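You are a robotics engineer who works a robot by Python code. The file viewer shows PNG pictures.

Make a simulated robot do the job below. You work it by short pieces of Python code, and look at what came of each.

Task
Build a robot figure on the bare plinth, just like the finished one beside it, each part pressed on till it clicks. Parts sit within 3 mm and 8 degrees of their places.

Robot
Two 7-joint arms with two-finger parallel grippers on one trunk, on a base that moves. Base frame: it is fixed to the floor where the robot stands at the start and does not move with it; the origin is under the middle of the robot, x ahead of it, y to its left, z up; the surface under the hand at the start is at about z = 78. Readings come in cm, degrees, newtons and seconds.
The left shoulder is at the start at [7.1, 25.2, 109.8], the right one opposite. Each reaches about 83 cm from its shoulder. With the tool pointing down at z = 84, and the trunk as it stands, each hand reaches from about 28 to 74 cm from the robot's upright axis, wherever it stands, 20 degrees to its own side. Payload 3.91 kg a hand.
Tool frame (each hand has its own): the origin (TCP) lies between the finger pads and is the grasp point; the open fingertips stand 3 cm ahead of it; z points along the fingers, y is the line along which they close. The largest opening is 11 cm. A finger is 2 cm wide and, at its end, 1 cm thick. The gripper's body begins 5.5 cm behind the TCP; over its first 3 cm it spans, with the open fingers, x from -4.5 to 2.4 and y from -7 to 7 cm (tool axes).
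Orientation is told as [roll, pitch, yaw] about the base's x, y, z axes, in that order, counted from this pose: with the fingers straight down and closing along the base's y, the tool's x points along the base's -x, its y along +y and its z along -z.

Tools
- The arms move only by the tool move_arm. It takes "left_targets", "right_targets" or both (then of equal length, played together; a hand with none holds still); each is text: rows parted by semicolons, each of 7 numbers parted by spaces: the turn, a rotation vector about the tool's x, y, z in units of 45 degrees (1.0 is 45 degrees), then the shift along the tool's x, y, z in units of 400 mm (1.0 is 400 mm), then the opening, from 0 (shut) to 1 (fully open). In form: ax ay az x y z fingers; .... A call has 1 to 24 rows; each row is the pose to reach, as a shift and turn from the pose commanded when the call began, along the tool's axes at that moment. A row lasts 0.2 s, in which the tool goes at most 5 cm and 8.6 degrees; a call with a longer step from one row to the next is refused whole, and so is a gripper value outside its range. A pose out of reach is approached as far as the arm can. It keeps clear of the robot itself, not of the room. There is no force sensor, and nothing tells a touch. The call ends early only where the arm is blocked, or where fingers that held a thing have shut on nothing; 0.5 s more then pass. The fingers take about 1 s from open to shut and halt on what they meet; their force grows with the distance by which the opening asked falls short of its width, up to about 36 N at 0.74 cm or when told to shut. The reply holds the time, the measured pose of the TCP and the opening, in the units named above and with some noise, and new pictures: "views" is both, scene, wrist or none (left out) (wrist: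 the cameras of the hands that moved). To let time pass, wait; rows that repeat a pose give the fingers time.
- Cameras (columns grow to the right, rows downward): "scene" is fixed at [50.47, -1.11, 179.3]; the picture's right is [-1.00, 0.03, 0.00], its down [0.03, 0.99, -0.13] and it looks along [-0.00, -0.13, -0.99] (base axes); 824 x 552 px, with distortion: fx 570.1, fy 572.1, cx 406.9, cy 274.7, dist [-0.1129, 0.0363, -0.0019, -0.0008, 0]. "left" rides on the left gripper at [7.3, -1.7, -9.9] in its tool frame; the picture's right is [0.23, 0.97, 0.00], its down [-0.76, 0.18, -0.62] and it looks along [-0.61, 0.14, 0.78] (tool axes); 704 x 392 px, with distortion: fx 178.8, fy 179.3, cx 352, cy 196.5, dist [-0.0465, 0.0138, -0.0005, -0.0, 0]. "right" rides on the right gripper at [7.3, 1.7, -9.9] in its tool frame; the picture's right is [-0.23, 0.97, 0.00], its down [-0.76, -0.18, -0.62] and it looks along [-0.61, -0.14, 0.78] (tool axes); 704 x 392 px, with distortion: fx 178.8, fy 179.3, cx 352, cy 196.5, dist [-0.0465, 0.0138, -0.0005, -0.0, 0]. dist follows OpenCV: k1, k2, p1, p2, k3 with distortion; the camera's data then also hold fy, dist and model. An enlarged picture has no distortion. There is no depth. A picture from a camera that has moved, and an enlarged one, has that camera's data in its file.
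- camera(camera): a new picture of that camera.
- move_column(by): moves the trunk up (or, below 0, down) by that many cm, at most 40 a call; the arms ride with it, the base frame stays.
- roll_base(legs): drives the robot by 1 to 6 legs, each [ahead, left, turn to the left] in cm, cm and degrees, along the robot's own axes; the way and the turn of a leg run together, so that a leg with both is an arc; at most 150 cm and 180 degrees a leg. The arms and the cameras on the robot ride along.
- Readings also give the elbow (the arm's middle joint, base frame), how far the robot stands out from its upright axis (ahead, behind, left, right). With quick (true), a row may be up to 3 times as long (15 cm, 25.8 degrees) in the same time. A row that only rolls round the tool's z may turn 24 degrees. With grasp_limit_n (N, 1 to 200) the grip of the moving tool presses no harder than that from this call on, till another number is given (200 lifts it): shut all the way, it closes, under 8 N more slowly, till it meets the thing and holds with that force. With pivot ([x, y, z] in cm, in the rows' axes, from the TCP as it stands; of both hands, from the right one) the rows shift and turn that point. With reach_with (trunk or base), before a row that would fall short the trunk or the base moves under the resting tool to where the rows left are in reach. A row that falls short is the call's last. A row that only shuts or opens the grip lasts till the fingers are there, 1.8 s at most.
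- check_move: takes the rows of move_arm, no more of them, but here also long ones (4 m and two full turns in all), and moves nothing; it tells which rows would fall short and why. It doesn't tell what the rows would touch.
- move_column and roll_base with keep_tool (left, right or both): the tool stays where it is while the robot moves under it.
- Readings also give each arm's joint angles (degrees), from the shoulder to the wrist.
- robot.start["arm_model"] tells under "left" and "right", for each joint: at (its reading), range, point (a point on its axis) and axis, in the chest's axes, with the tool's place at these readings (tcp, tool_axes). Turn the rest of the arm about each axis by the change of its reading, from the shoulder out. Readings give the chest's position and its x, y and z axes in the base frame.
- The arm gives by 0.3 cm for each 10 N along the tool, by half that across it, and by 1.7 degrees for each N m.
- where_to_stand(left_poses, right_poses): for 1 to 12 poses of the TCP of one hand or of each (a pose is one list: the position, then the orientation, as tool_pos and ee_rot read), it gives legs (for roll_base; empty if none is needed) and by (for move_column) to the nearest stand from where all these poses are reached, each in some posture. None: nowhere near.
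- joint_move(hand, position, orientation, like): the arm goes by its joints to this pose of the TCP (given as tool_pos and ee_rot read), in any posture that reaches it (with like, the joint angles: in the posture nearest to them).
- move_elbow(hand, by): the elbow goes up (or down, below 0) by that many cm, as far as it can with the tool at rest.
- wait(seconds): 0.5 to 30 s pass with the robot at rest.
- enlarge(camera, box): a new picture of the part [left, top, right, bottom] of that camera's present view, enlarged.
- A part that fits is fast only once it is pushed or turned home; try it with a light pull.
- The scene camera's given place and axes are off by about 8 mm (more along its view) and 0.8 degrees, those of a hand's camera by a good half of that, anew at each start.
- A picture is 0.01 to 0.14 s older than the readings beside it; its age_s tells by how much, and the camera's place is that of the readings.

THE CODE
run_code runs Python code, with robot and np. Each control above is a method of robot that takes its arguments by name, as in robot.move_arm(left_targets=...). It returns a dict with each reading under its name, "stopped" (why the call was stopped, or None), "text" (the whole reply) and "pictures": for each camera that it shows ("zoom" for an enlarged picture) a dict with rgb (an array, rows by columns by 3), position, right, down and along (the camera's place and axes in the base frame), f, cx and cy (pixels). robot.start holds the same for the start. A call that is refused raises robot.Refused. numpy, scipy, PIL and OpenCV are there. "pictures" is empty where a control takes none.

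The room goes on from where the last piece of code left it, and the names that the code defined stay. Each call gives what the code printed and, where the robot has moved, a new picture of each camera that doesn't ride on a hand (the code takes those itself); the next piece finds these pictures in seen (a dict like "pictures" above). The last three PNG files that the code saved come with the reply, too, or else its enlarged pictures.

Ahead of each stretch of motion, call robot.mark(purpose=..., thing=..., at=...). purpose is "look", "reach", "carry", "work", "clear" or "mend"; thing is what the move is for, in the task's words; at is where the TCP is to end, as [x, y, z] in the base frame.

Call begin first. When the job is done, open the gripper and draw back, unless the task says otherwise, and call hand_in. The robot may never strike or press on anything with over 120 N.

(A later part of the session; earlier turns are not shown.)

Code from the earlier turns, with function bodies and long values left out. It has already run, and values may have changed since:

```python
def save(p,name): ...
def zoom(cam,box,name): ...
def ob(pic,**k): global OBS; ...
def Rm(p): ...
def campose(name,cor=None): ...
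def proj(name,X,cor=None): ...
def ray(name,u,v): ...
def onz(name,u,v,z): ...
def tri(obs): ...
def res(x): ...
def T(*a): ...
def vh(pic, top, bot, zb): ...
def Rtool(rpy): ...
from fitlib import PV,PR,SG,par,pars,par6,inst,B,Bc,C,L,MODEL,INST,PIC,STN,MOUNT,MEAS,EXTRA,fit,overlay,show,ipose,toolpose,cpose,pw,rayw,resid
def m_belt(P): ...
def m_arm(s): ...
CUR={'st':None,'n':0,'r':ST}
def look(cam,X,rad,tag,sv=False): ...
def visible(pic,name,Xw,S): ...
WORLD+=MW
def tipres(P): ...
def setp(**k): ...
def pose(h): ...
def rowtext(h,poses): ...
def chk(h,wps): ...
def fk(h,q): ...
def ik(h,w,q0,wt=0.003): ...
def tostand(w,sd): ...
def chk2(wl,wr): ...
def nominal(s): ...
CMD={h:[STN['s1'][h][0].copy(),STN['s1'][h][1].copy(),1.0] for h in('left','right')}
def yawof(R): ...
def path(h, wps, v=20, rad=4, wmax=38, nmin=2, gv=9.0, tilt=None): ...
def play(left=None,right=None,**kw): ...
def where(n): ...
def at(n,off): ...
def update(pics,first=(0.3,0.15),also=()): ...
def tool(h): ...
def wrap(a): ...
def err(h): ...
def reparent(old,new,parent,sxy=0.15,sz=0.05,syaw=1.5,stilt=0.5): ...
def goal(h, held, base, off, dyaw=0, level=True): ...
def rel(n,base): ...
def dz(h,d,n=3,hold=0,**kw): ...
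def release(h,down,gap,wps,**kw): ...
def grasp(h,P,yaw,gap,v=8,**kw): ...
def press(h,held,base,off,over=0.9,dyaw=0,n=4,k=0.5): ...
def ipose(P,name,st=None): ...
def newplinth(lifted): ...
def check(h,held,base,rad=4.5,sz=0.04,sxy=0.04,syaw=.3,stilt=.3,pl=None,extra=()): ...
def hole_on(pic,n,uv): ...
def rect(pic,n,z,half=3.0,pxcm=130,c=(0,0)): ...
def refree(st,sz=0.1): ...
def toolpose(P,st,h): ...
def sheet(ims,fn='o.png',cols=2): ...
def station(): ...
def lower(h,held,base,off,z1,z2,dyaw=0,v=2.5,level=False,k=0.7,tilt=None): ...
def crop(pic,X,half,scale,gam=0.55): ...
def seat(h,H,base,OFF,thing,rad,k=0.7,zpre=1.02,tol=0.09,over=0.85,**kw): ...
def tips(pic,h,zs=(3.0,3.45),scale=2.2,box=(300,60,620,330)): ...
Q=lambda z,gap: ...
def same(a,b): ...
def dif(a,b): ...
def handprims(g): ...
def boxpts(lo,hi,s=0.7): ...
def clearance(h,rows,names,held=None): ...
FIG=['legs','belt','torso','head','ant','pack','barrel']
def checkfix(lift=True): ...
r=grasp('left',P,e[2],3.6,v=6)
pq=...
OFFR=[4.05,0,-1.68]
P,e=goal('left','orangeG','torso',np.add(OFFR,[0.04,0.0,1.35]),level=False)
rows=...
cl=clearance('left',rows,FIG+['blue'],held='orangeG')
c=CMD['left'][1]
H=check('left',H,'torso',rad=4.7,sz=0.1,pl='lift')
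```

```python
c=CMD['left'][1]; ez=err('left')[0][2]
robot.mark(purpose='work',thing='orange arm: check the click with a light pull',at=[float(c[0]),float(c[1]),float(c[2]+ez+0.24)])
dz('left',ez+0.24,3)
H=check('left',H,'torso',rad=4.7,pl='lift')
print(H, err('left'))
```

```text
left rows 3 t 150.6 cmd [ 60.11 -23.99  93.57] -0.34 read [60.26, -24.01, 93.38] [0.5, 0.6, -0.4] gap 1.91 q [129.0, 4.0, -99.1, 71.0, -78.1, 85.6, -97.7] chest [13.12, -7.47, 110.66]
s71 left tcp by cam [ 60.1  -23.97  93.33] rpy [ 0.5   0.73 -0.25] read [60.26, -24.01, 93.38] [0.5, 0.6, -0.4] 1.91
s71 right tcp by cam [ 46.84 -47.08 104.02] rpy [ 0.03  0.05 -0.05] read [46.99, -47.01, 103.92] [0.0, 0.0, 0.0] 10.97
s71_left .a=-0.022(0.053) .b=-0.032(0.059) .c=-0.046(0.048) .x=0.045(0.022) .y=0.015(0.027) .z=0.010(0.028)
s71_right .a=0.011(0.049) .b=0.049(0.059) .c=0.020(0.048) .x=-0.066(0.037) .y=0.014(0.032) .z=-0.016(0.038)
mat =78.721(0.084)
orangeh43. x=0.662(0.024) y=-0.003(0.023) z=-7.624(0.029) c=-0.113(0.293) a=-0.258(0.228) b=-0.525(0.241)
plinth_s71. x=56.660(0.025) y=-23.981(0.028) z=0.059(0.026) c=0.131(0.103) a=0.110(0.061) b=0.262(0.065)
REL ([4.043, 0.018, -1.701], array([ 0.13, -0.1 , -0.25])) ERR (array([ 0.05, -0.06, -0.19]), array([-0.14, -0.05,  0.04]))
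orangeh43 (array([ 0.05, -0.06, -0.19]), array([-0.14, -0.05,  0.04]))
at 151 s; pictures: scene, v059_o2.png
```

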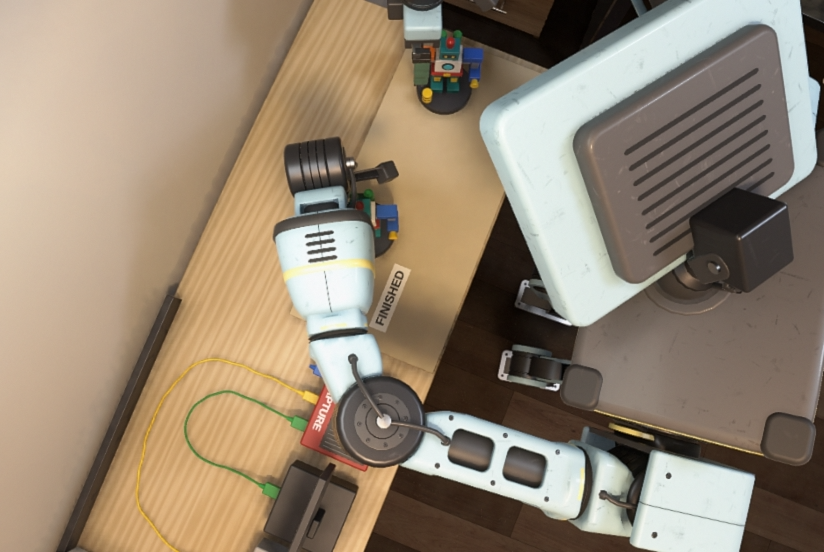

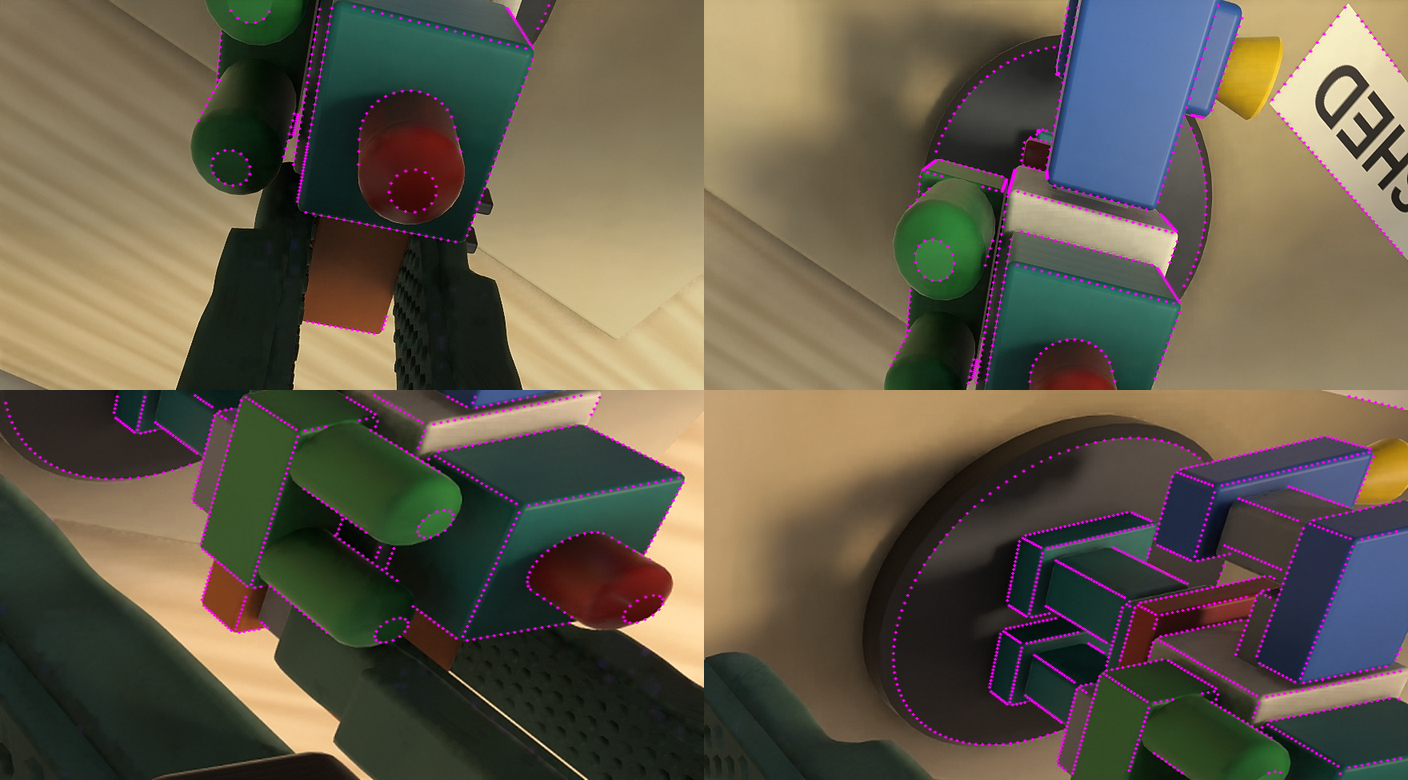

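```python
dz('left',0.14,1)
H=check('left',H,'torso',rad=4.7,pl='lift')
print(H, err('left'))
```

```text
left rows 1 t 151.0 cmd [ 60.11 -23.99  93.71] -0.34 read [60.33, -24.07, 93.55] [0.5, 0.6, -0.4] gap 1.91 q [129.1, 4.0, -99.0, 70.8, -78.0, 85.8, -97.8] chest [13.11, -7.47, 110.67]
s72 left tcp by cam [ 60.12 -23.95  93.58] rpy [ 0.44  0.64 -0.35] read [60.33, -24.07, 93.55] [0.5, 0.6, -0.4] 1.91
s72 right tcp by cam [ 46.84 -47.08 104.05] rpy [ 0.03  0.03 -0.05] read [46.99, -47.01, 103.95] [0.0, 0.0, 0.0] 10.97
s72_left .a=-0.012(0.053) .b=-0.006(0.059) .c=0.024(0.048) .x=0.045(0.022) .y=-0.007(0.027) .z=-0.035(0.028)
s72_right .a=0.002(0.049) .b=0.022(0.059) .c=0.013(0.048) .x=-0.094(0.037) .y=0.020(0.032) .z=-0.006(0.038)
mat =78.722(0.084)
orangeh44. x=0.663(0.027) y=-0.004(0.024) z=-7.626(0.030) c=-0.112(0.293) a=-0.258(0.240) b=-0.510(0.249)
plinth_s72. x=56.689(0.024) y=-23.996(0.028) z=0.254(0.026) c=0.109(0.102) a=0.062(0.061) b=0.219(0.065)
REL ([4.045, 0.016, -1.699], array([ 0.13, -0.1 , -0.25])) ERR (array([ 0.07, -0.06, -0.12]), array([-0.2 , -0.11,  0.02]))
orangeh44 (array([ 0.07, -0.06, -0.12]), array([-0.2 , -0.11,  0.02]))
at 151 s; pictures: scene, v060_o2.png
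```

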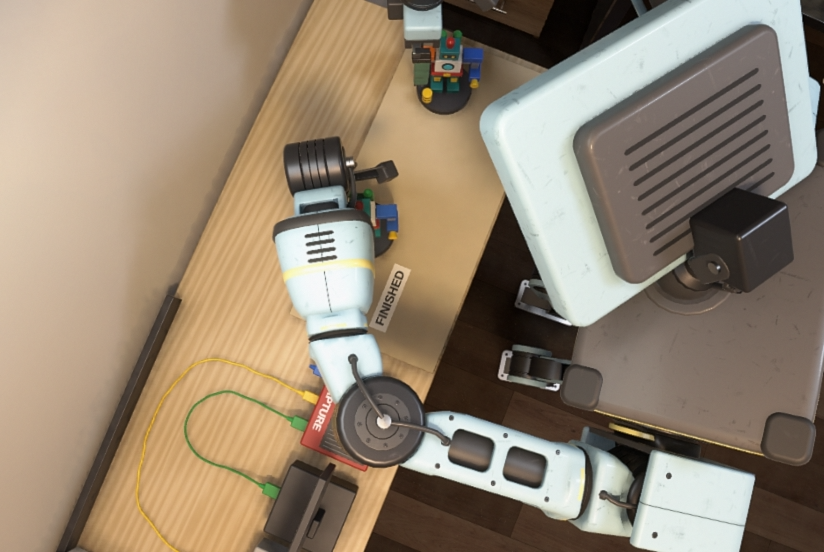

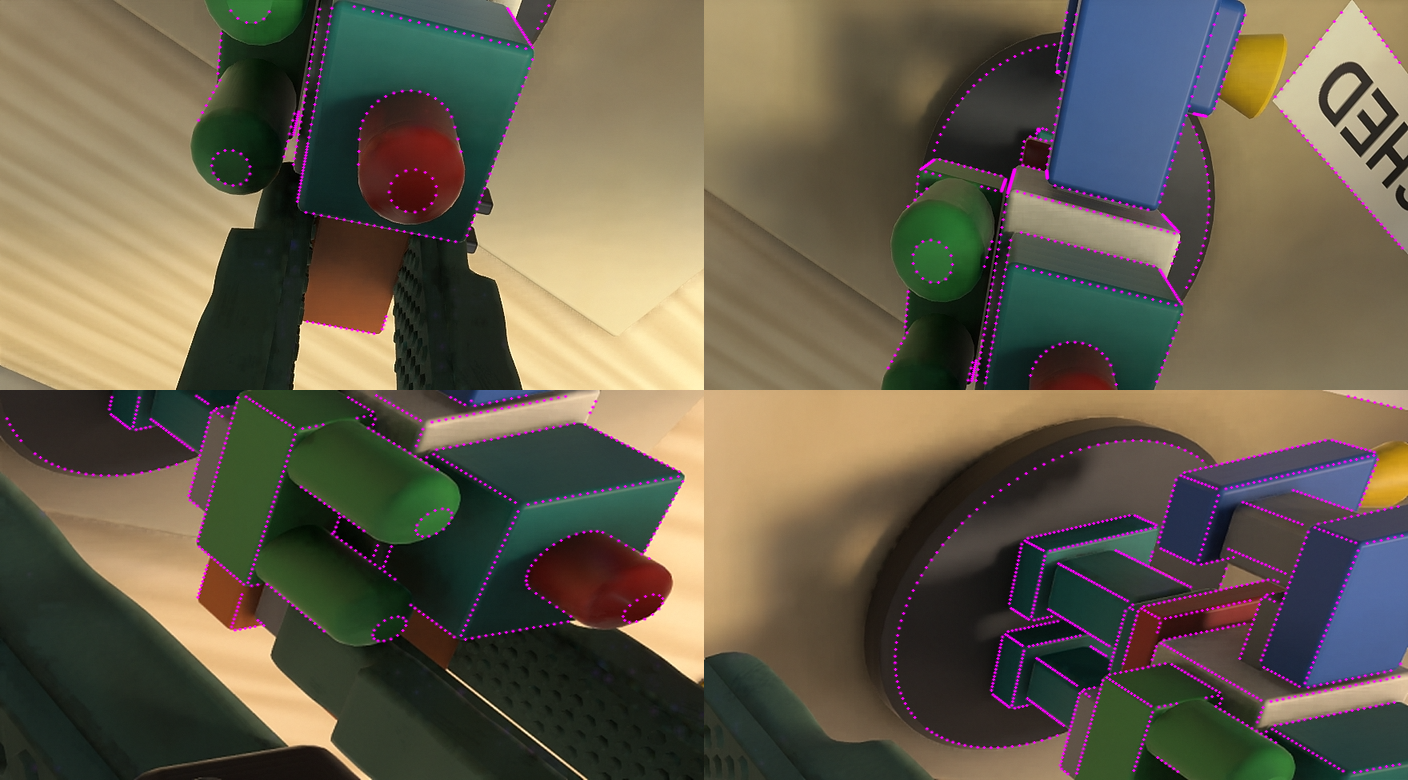

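```python
c=CMD['left'][1].copy()
import copy
save=copy.deepcopy(CMD)
rows=release('left',0.38,3.4,[(c[0]+0.3,c[1],97,0,3.6),(c[0]+0.5,c[1]+0.5,102,0,4.5),(56,-4,106,0,11)])
print(len(rows) if hasattr(rows,'__len__') else rows)
print(CMD['left'][1],save['left'][1])
print(FIG)
print(clearance('left',rows,FIG+(['blue'] if 'blue' not in FIG else [])))
for r in rows: print(np.round(r[1],2), r[2])
```

```text
13
[ 60.11 -23.99  93.71] [ 60.11 -23.99  93.71]
['legs', 'belt', 'torso', 'head', 'ant', 'pack', 'barrel']
[(0.09, 'torso'), (0.29, 'torso'), (0.36, 'torso'), (0.72, 'pack'), (2.71, 'head'), (3.9, 'ant'), (4.5, 'ant'), (6.31, 'ant'), (8.79, 'ant'), (11.34, 'ant'), (13.22, 'ant'), (14.34, 'head'), (14.7, 'head')]
[ 60.11 -23.99  93.33] 0.0
[ 60.11 -23.99  93.33] 0.3090909090909091
[ 60.17 -23.99  94.09] 0.31283578247711263
[ 60.34 -23.97  96.31] 0.32642337755737066
[ 60.51 -23.7   99.73] 0.37232206203067886
[ 60.12 -21.47 102.23] 0.4677662214048471
[ 59.34 -18.14 103.1 ] 0.5713416478017556
[ 58.55 -14.76 103.79] 0.6737398588343662
[ 57.75 -11.38 104.48] 0.7761380698669769
[ 56.99  -8.18 105.14] 0.8731768816756489
[ 56.44  -5.85 105.62] 0.9438935939574836
[ 56.11  -4.46 105.91] 0.9861679667322673
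[ 56.  -4. 106.] 1
at 151 s; pictures: none, as the robot has not moved
```

```python
robot.mark(purpose='clear',thing='orange arm',at=[56,-4,106])
play(left=rows)
station(); newplinth(False)
inst('orange','orange',4.05,0,-1.68,0,'torso',sxy=.06,sz=.08,syaw=1,stilt=.5); WORLD[WORLD.index(H)]='orange'
pics=[look(cam,at('legs',[0,0,7]),9,'fig') for cam in ('left','right','scene')]+[look('left','label',6,'label'),look('right','label',6,'label')]
print(pics)
pp=update(pics,also=[CUR['pl'],'orange'])
show('orange.','blue.','ant.','head.','pack.','torso.','belt.','barrel.','legs.')
sheet([overlay(n) for n in pp[:3]])
```

```text
left rows 13 t 154.2 cmd [ 56.  -4. 106.] 0.0 read [56.02, -4.02, 106.19] [0.4, 0.4, 0.0] gap 10.83 q [144.2, 38.3, -93.1, 108.0, -67.8, 96.0, -92.8] chest [13.09, -7.56, 110.76]
s73 left tcp by cam [ 55.98  -4.04 106.12] rpy [0.53 0.54 0.04] read [56.02, -4.02, 106.19] [0.4, 0.4, 0.0] 10.83
s73 right tcp by cam [ 46.81 -47.08 104.03] rpy [ 0.04  0.04 -0.06] read [46.97, -47.01, 103.94] [0.0, 0.0, 0.0] 10.97
['s73_l_fig', 's73_r_fig', 's73_s_fig', 's73_l_label', 's73_r_label']
s73_left .a=0.005(0.061) .b=-0.052(0.045) .c=-0.026(0.046) .x=-0.040(0.027) .y=0.064(0.032) .z=-0.001(0.022)
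s73_right .a=0.027(0.036) .b=0.045(0.045) .c=0.041(0.040) .x=-0.067(0.028) .y=-0.013(0.025) .z=-0.008(0.026)
mat =78.722(0.084)
orange. x=4.037(0.016) y=-0.013(0.022) z=-1.685(0.020) c=-0.096(0.410) a=-0.022(0.254) b=0.027(0.213)
blue. x=-4.038(0.004) y=-0.014(0.005) z=-1.677(0.006) c=0.403(0.070) a=-0.083(0.061) b=-0.042(0.049)
ant. x=0.002(0.005) y=0.003(0.004) z=2.380(0.007) a=0.009(0.206) b=0.045(0.217)
head. x=-0.003(0.002) y=-0.007(0.002) z=3.828(0.005) c=0.139(0.063) a=0.001(0.083) b=-0.036(0.070)
pack. x=0.005(0.003) y=-2.493(0.003) z=0.817(0.007) c=-0.091(0.067) a=0.008(0.075) b=-0.032(0.053)
torso. x=-0.007(0.003) y=0.020(0.004) z=7.097(0.006) c=-0.295(0.041) a=0.163(0.057) b=-0.016(0.036)
belt. x=0.002(0.003) y=0.131(0.004) z=6.015(0.005) c=0.060(0.054) a=-0.071(0.097) b=-0.055(0.077)
barrel. x=3.202(0.007) y=3.186(0.010) z=1.585(0.011) a=0.295(0.171) b=0.553(0.156)
legs. x=-0.002(0.002) y=-0.041(0.007) z=1.599(0.005) c=0.002(0.086) a=-0.185(0.042) b=0.026(0.027)
at 154 s; pictures: scene, v061_o.png
```

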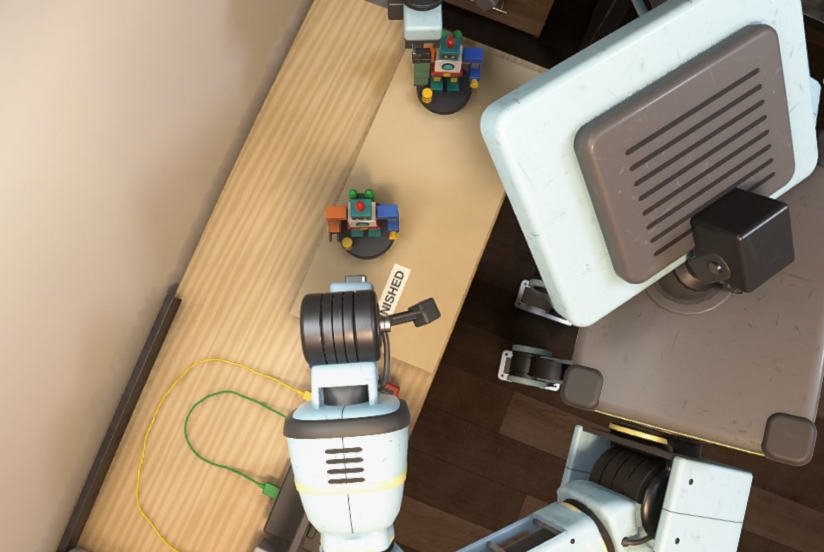

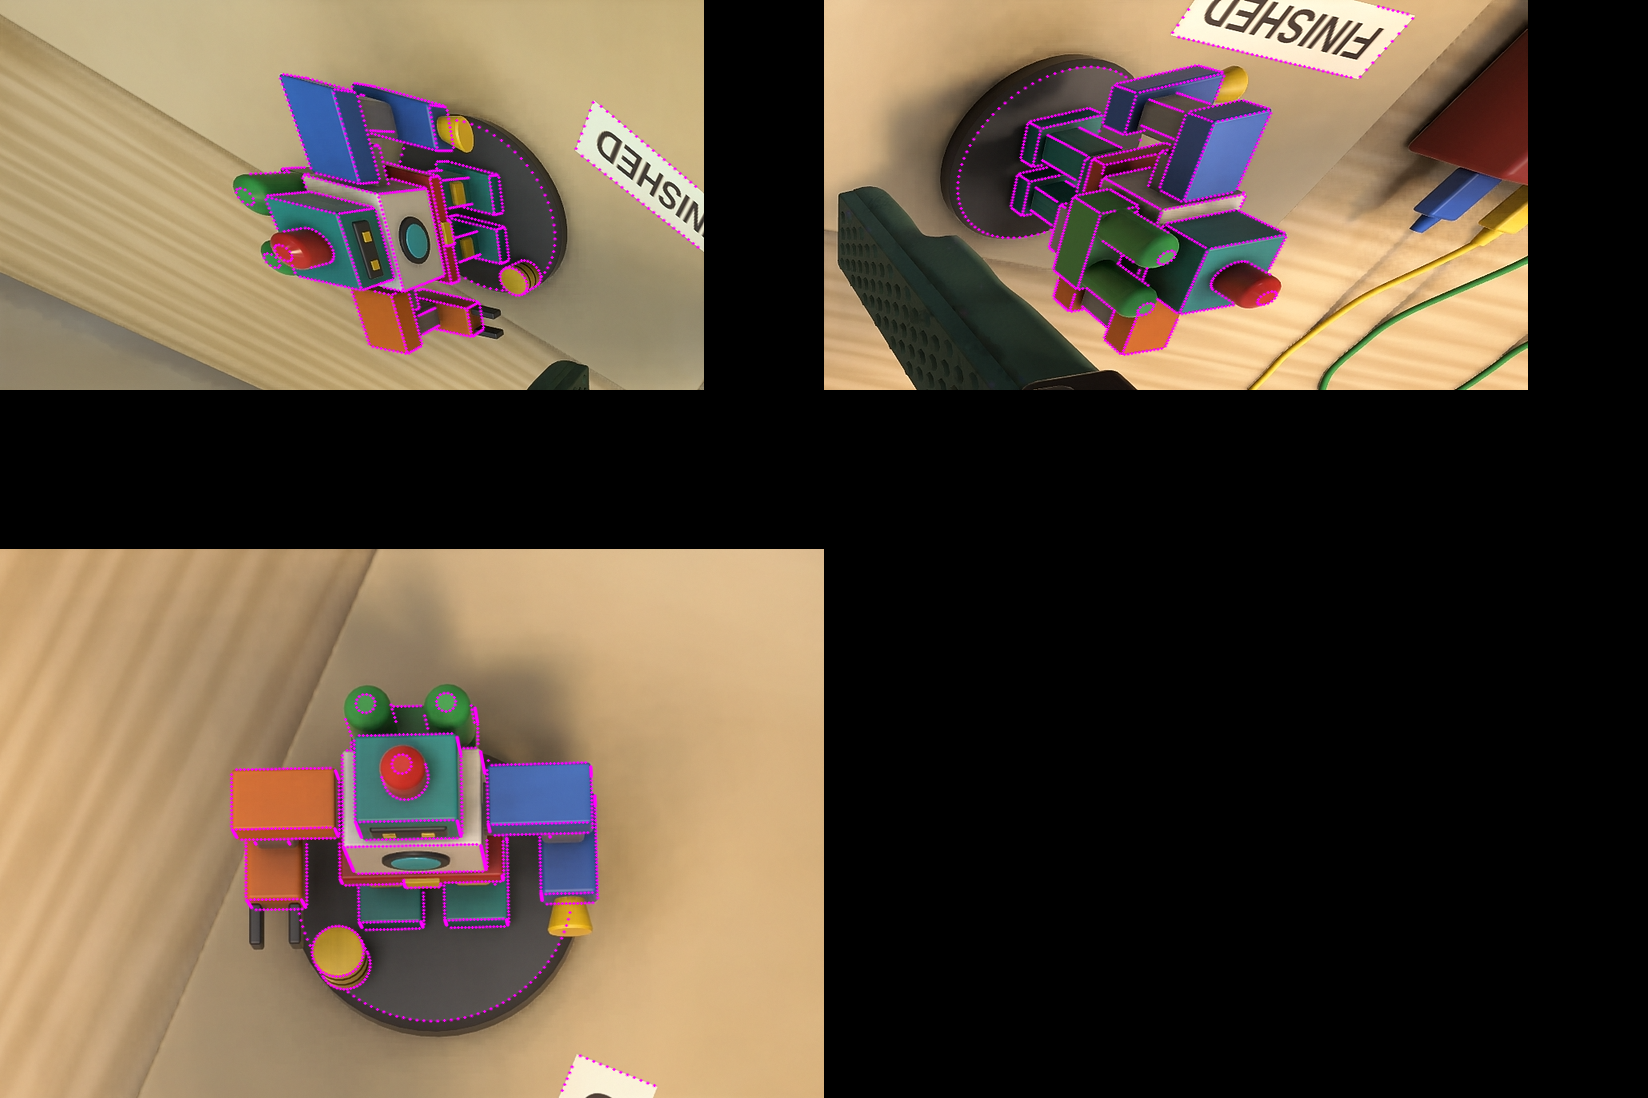

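```python
from PIL import Image
a=robot.enlarge(camera='scene',box=[380,20,510,120])['pictures']['zoom']['rgb']
b=robot.enlarge(camera='scene',box=[300,175,430,275])['pictures']['zoom']['rgb']
l=robot.camera(camera='left')['pictures']['left']['rgb']
r=robot.camera(camera='right')['pictures']['right']['rgb']
s0=robot.start['pictures']['scene']['rgb']
Image.fromarray(np.hstack([a,b]).astype(np.uint8)).save('final_cmp.png')
Image.fromarray(np.hstack([l,r]).astype(np.uint8)).save('final_hands.png')
Image.fromarray(np.hstack([s0,seen['scene']['rgb']]).astype(np.uint8)).save('final_start.png')
show(CUR['pl']+'.')
print(WORLD)
```

```text
plinth_s73. x=56.623(0.021) y=-24.016(0.022) c=0.132(0.107)
['label', 'plinth_s73', 'legs', 'belt', 'torso', 'head', 'pack', 'orange', 'blue', 'barrel', 'ant', 'Mplinth', 'Mlegs', 'Mbelt', 'Mtorso', 'Mhead', 'Mant', 'Mpack', 'Morange', 'Mblue', 'Mbarrel']
at 154 s; pictures: final_cmp.png, final_hands.png, final_start.png
```

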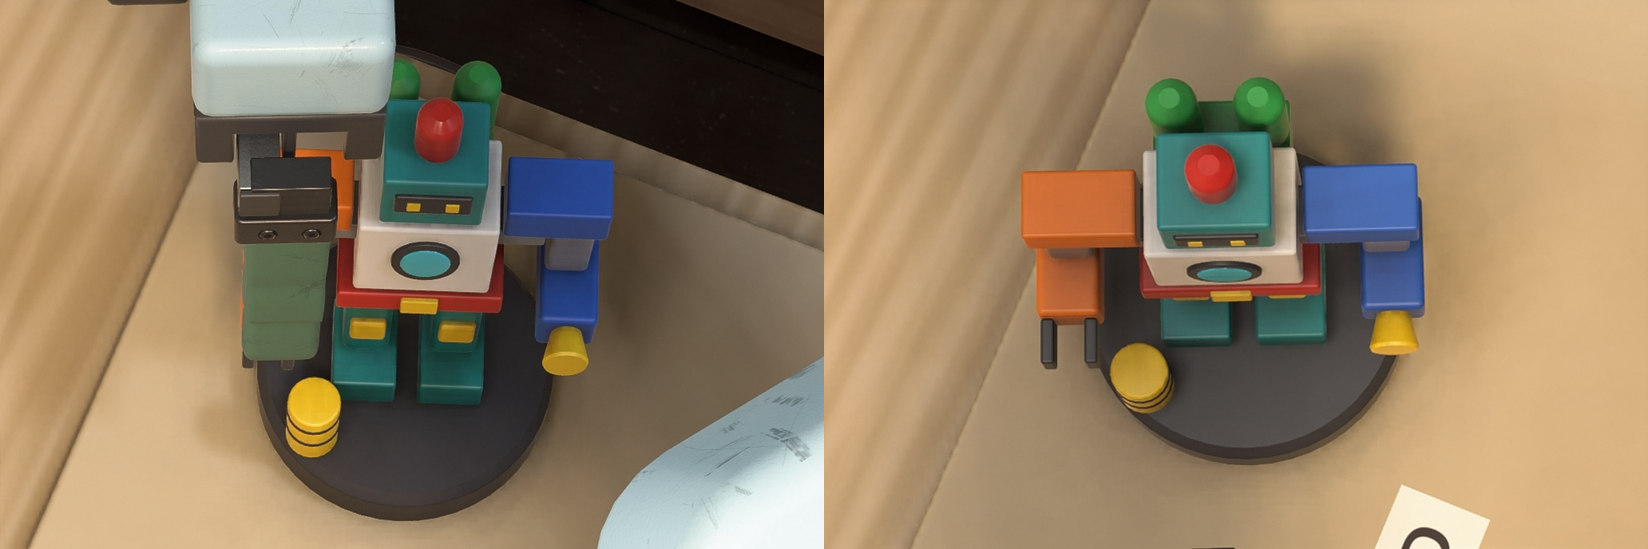

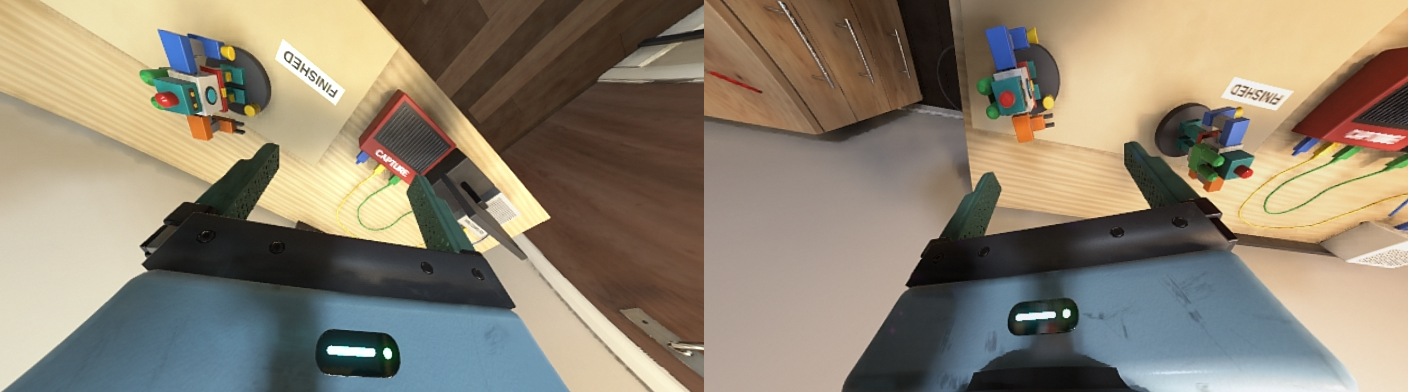

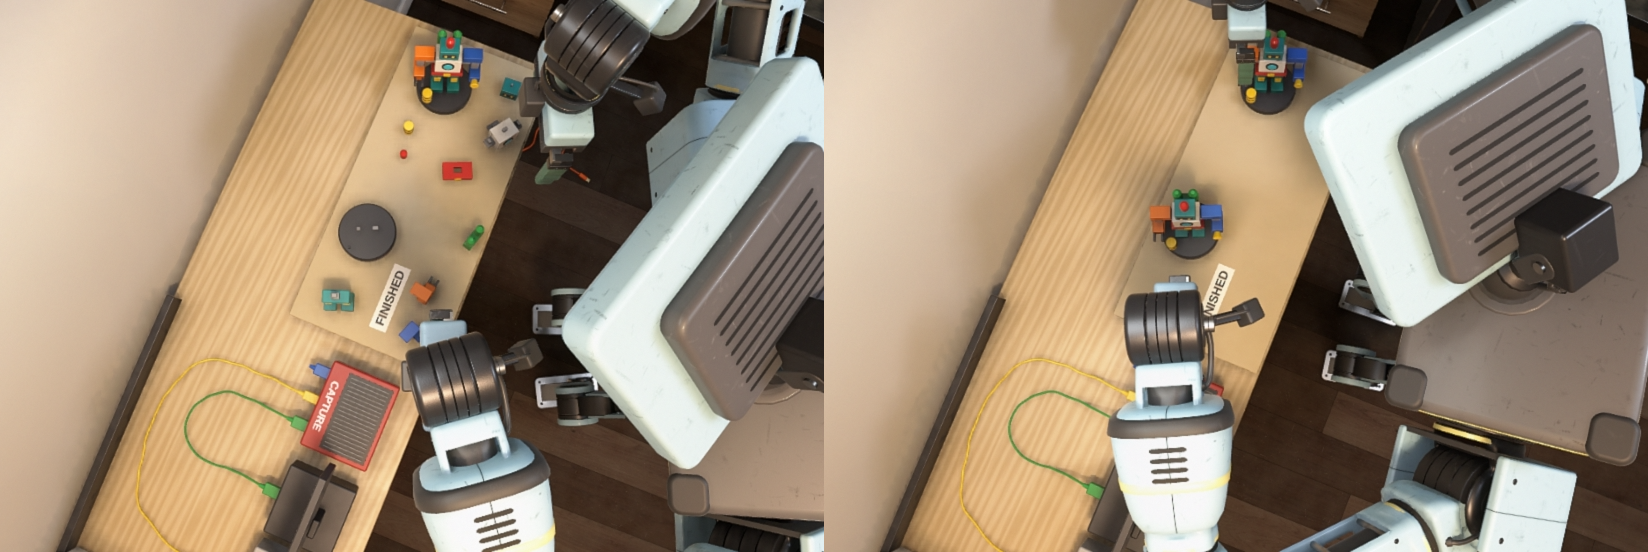

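```python
for n in ['legs','barrel','belt','torso','pack','head','ant','blue','orange']:
    try:
        show(n+'.'); show('M'+n+'.')
    except Exception as e: print(n,e)
for n in ['legs','barrel','belt','torso','pack','head','ant','blue','orange']:
    try: print(n, rel(n,CUR['pl']), '| model', rel('M'+n,'Mplinth'))
    except Exception as e: print(n,'err',e)
```

```text
legs. x=-0.002(0.002) y=-0.041(0.007) z=1.599(0.005) c=0.002(0.086) a=-0.185(0.042) b=0.026(0.027)
Mlegs. z=1.591(0.017)
barrel. x=3.202(0.007) y=3.186(0.010) z=1.585(0.011) a=0.295(0.171) b=0.553(0.156)
Mbarrel. x=3.209(0.015) y=3.176(0.032) z=1.539(0.058)
belt. x=0.002(0.003) y=0.131(0.004) z=6.015(0.005) c=0.060(0.054) a=-0.071(0.097) b=-0.055(0.077)
Mbelt. x=-0.014(0.010) y=0.087(0.034) z=5.986(0.060)
torso. x=-0.007(0.003) y=0.020(0.004) z=7.097(0.006) c=-0.295(0.041) a=0.163(0.057) b=-0.016(0.036)
Mtorso. x=-0.007(0.009) y=-0.019(0.031) z=7.070(0.051)
pack. x=0.005(0.003) y=-2.493(0.003) z=0.817(0.007) c=-0.091(0.067) a=0.008(0.075) b=-0.032(0.053)
Mpack. x=0.005(0.012) y=-2.500(0.034) z=0.868(0.057)
head. x=-0.003(0.002) y=-0.007(0.002) z=3.828(0.005) c=0.139(0.063) a=0.001(0.083) b=-0.036(0.070)
Mhead. x=-0.012(0.009) y=-0.007(0.034) z=3.841(0.058)
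ant. x=0.002(0.005) y=0.003(0.004) z=2.380(0.007) a=0.009(0.206) b=0.045(0.217)
Mant. x=0.011(0.016) y=0.009(0.037) z=2.402(0.060)
blue. x=-4.038(0.004) y=-0.014(0.005) z=-1.677(0.006) c=0.403(0.070) a=-0.083(0.061) b=-0.042(0.049)
Mblue. x=-4.051(0.008) y=0.010(0.032) z=-1.669(0.053)
orange. x=4.037(0.016) y=-0.013(0.022) z=-1.685(0.020) c=-0.096(0.410) a=-0.022(0.254) b=0.027(0.213)
Morange. x=4.066(0.008) y=0.061(0.104) z=-1.570(0.183)
legs ([-0.002, -0.041, 1.599], array([-0.19,  0.03,  0.  ])) | model ([-0.0, -0.0, 1.591], array([-0., -0.,  0.]))
barrel ([3.202, 3.186, 1.585], array([0.3 , 0.55, 0.  ])) | model ([3.209, 3.176, 1.539], array([-0.,  0., -0.]))
belt ([0.003, 0.109, 7.613], array([-0.26, -0.03,  0.06])) | model ([-0.014, 0.087, 7.577], array([-0., -0., -0.]))
torso ([-0.005, 0.002, 8.696], array([-0.02,  0.01, -0.29])) | model ([-0.008, -0.018, 8.661], array([-0., -0., -0.]))
pack ([-0.013, -2.491, 9.513], array([-0.01, -0.02, -0.38])) | model ([-0.003, -2.518, 9.529], array([-0., -0., -0.]))
head ([-0.008, -0.003, 12.524], array([-0.02, -0.03, -0.15])) | model ([-0.02, -0.025, 12.502], array([-0., -0., -0.]))
ant ([-0.007, 0.001, 14.903], array([-0.01,  0.02, -0.15])) | model ([-0.009, -0.016, 14.904], array([-0., -0., -0.]))
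blue ([-4.043, 0.008, 7.02], array([-0.11, -0.03,  0.11])) | model ([-4.058, -0.009, 6.992], array([-0., -0., -0.]))
orange ([4.032, -0.032, 7.01], array([-0.04,  0.04, -0.39])) | model ([4.058, 0.043, 7.091], array([-0., -0.,  0.]))
at 154 s; pictures: none, as the robot has not moved
```

Request:
hand_in()

```text
Handed in.
```

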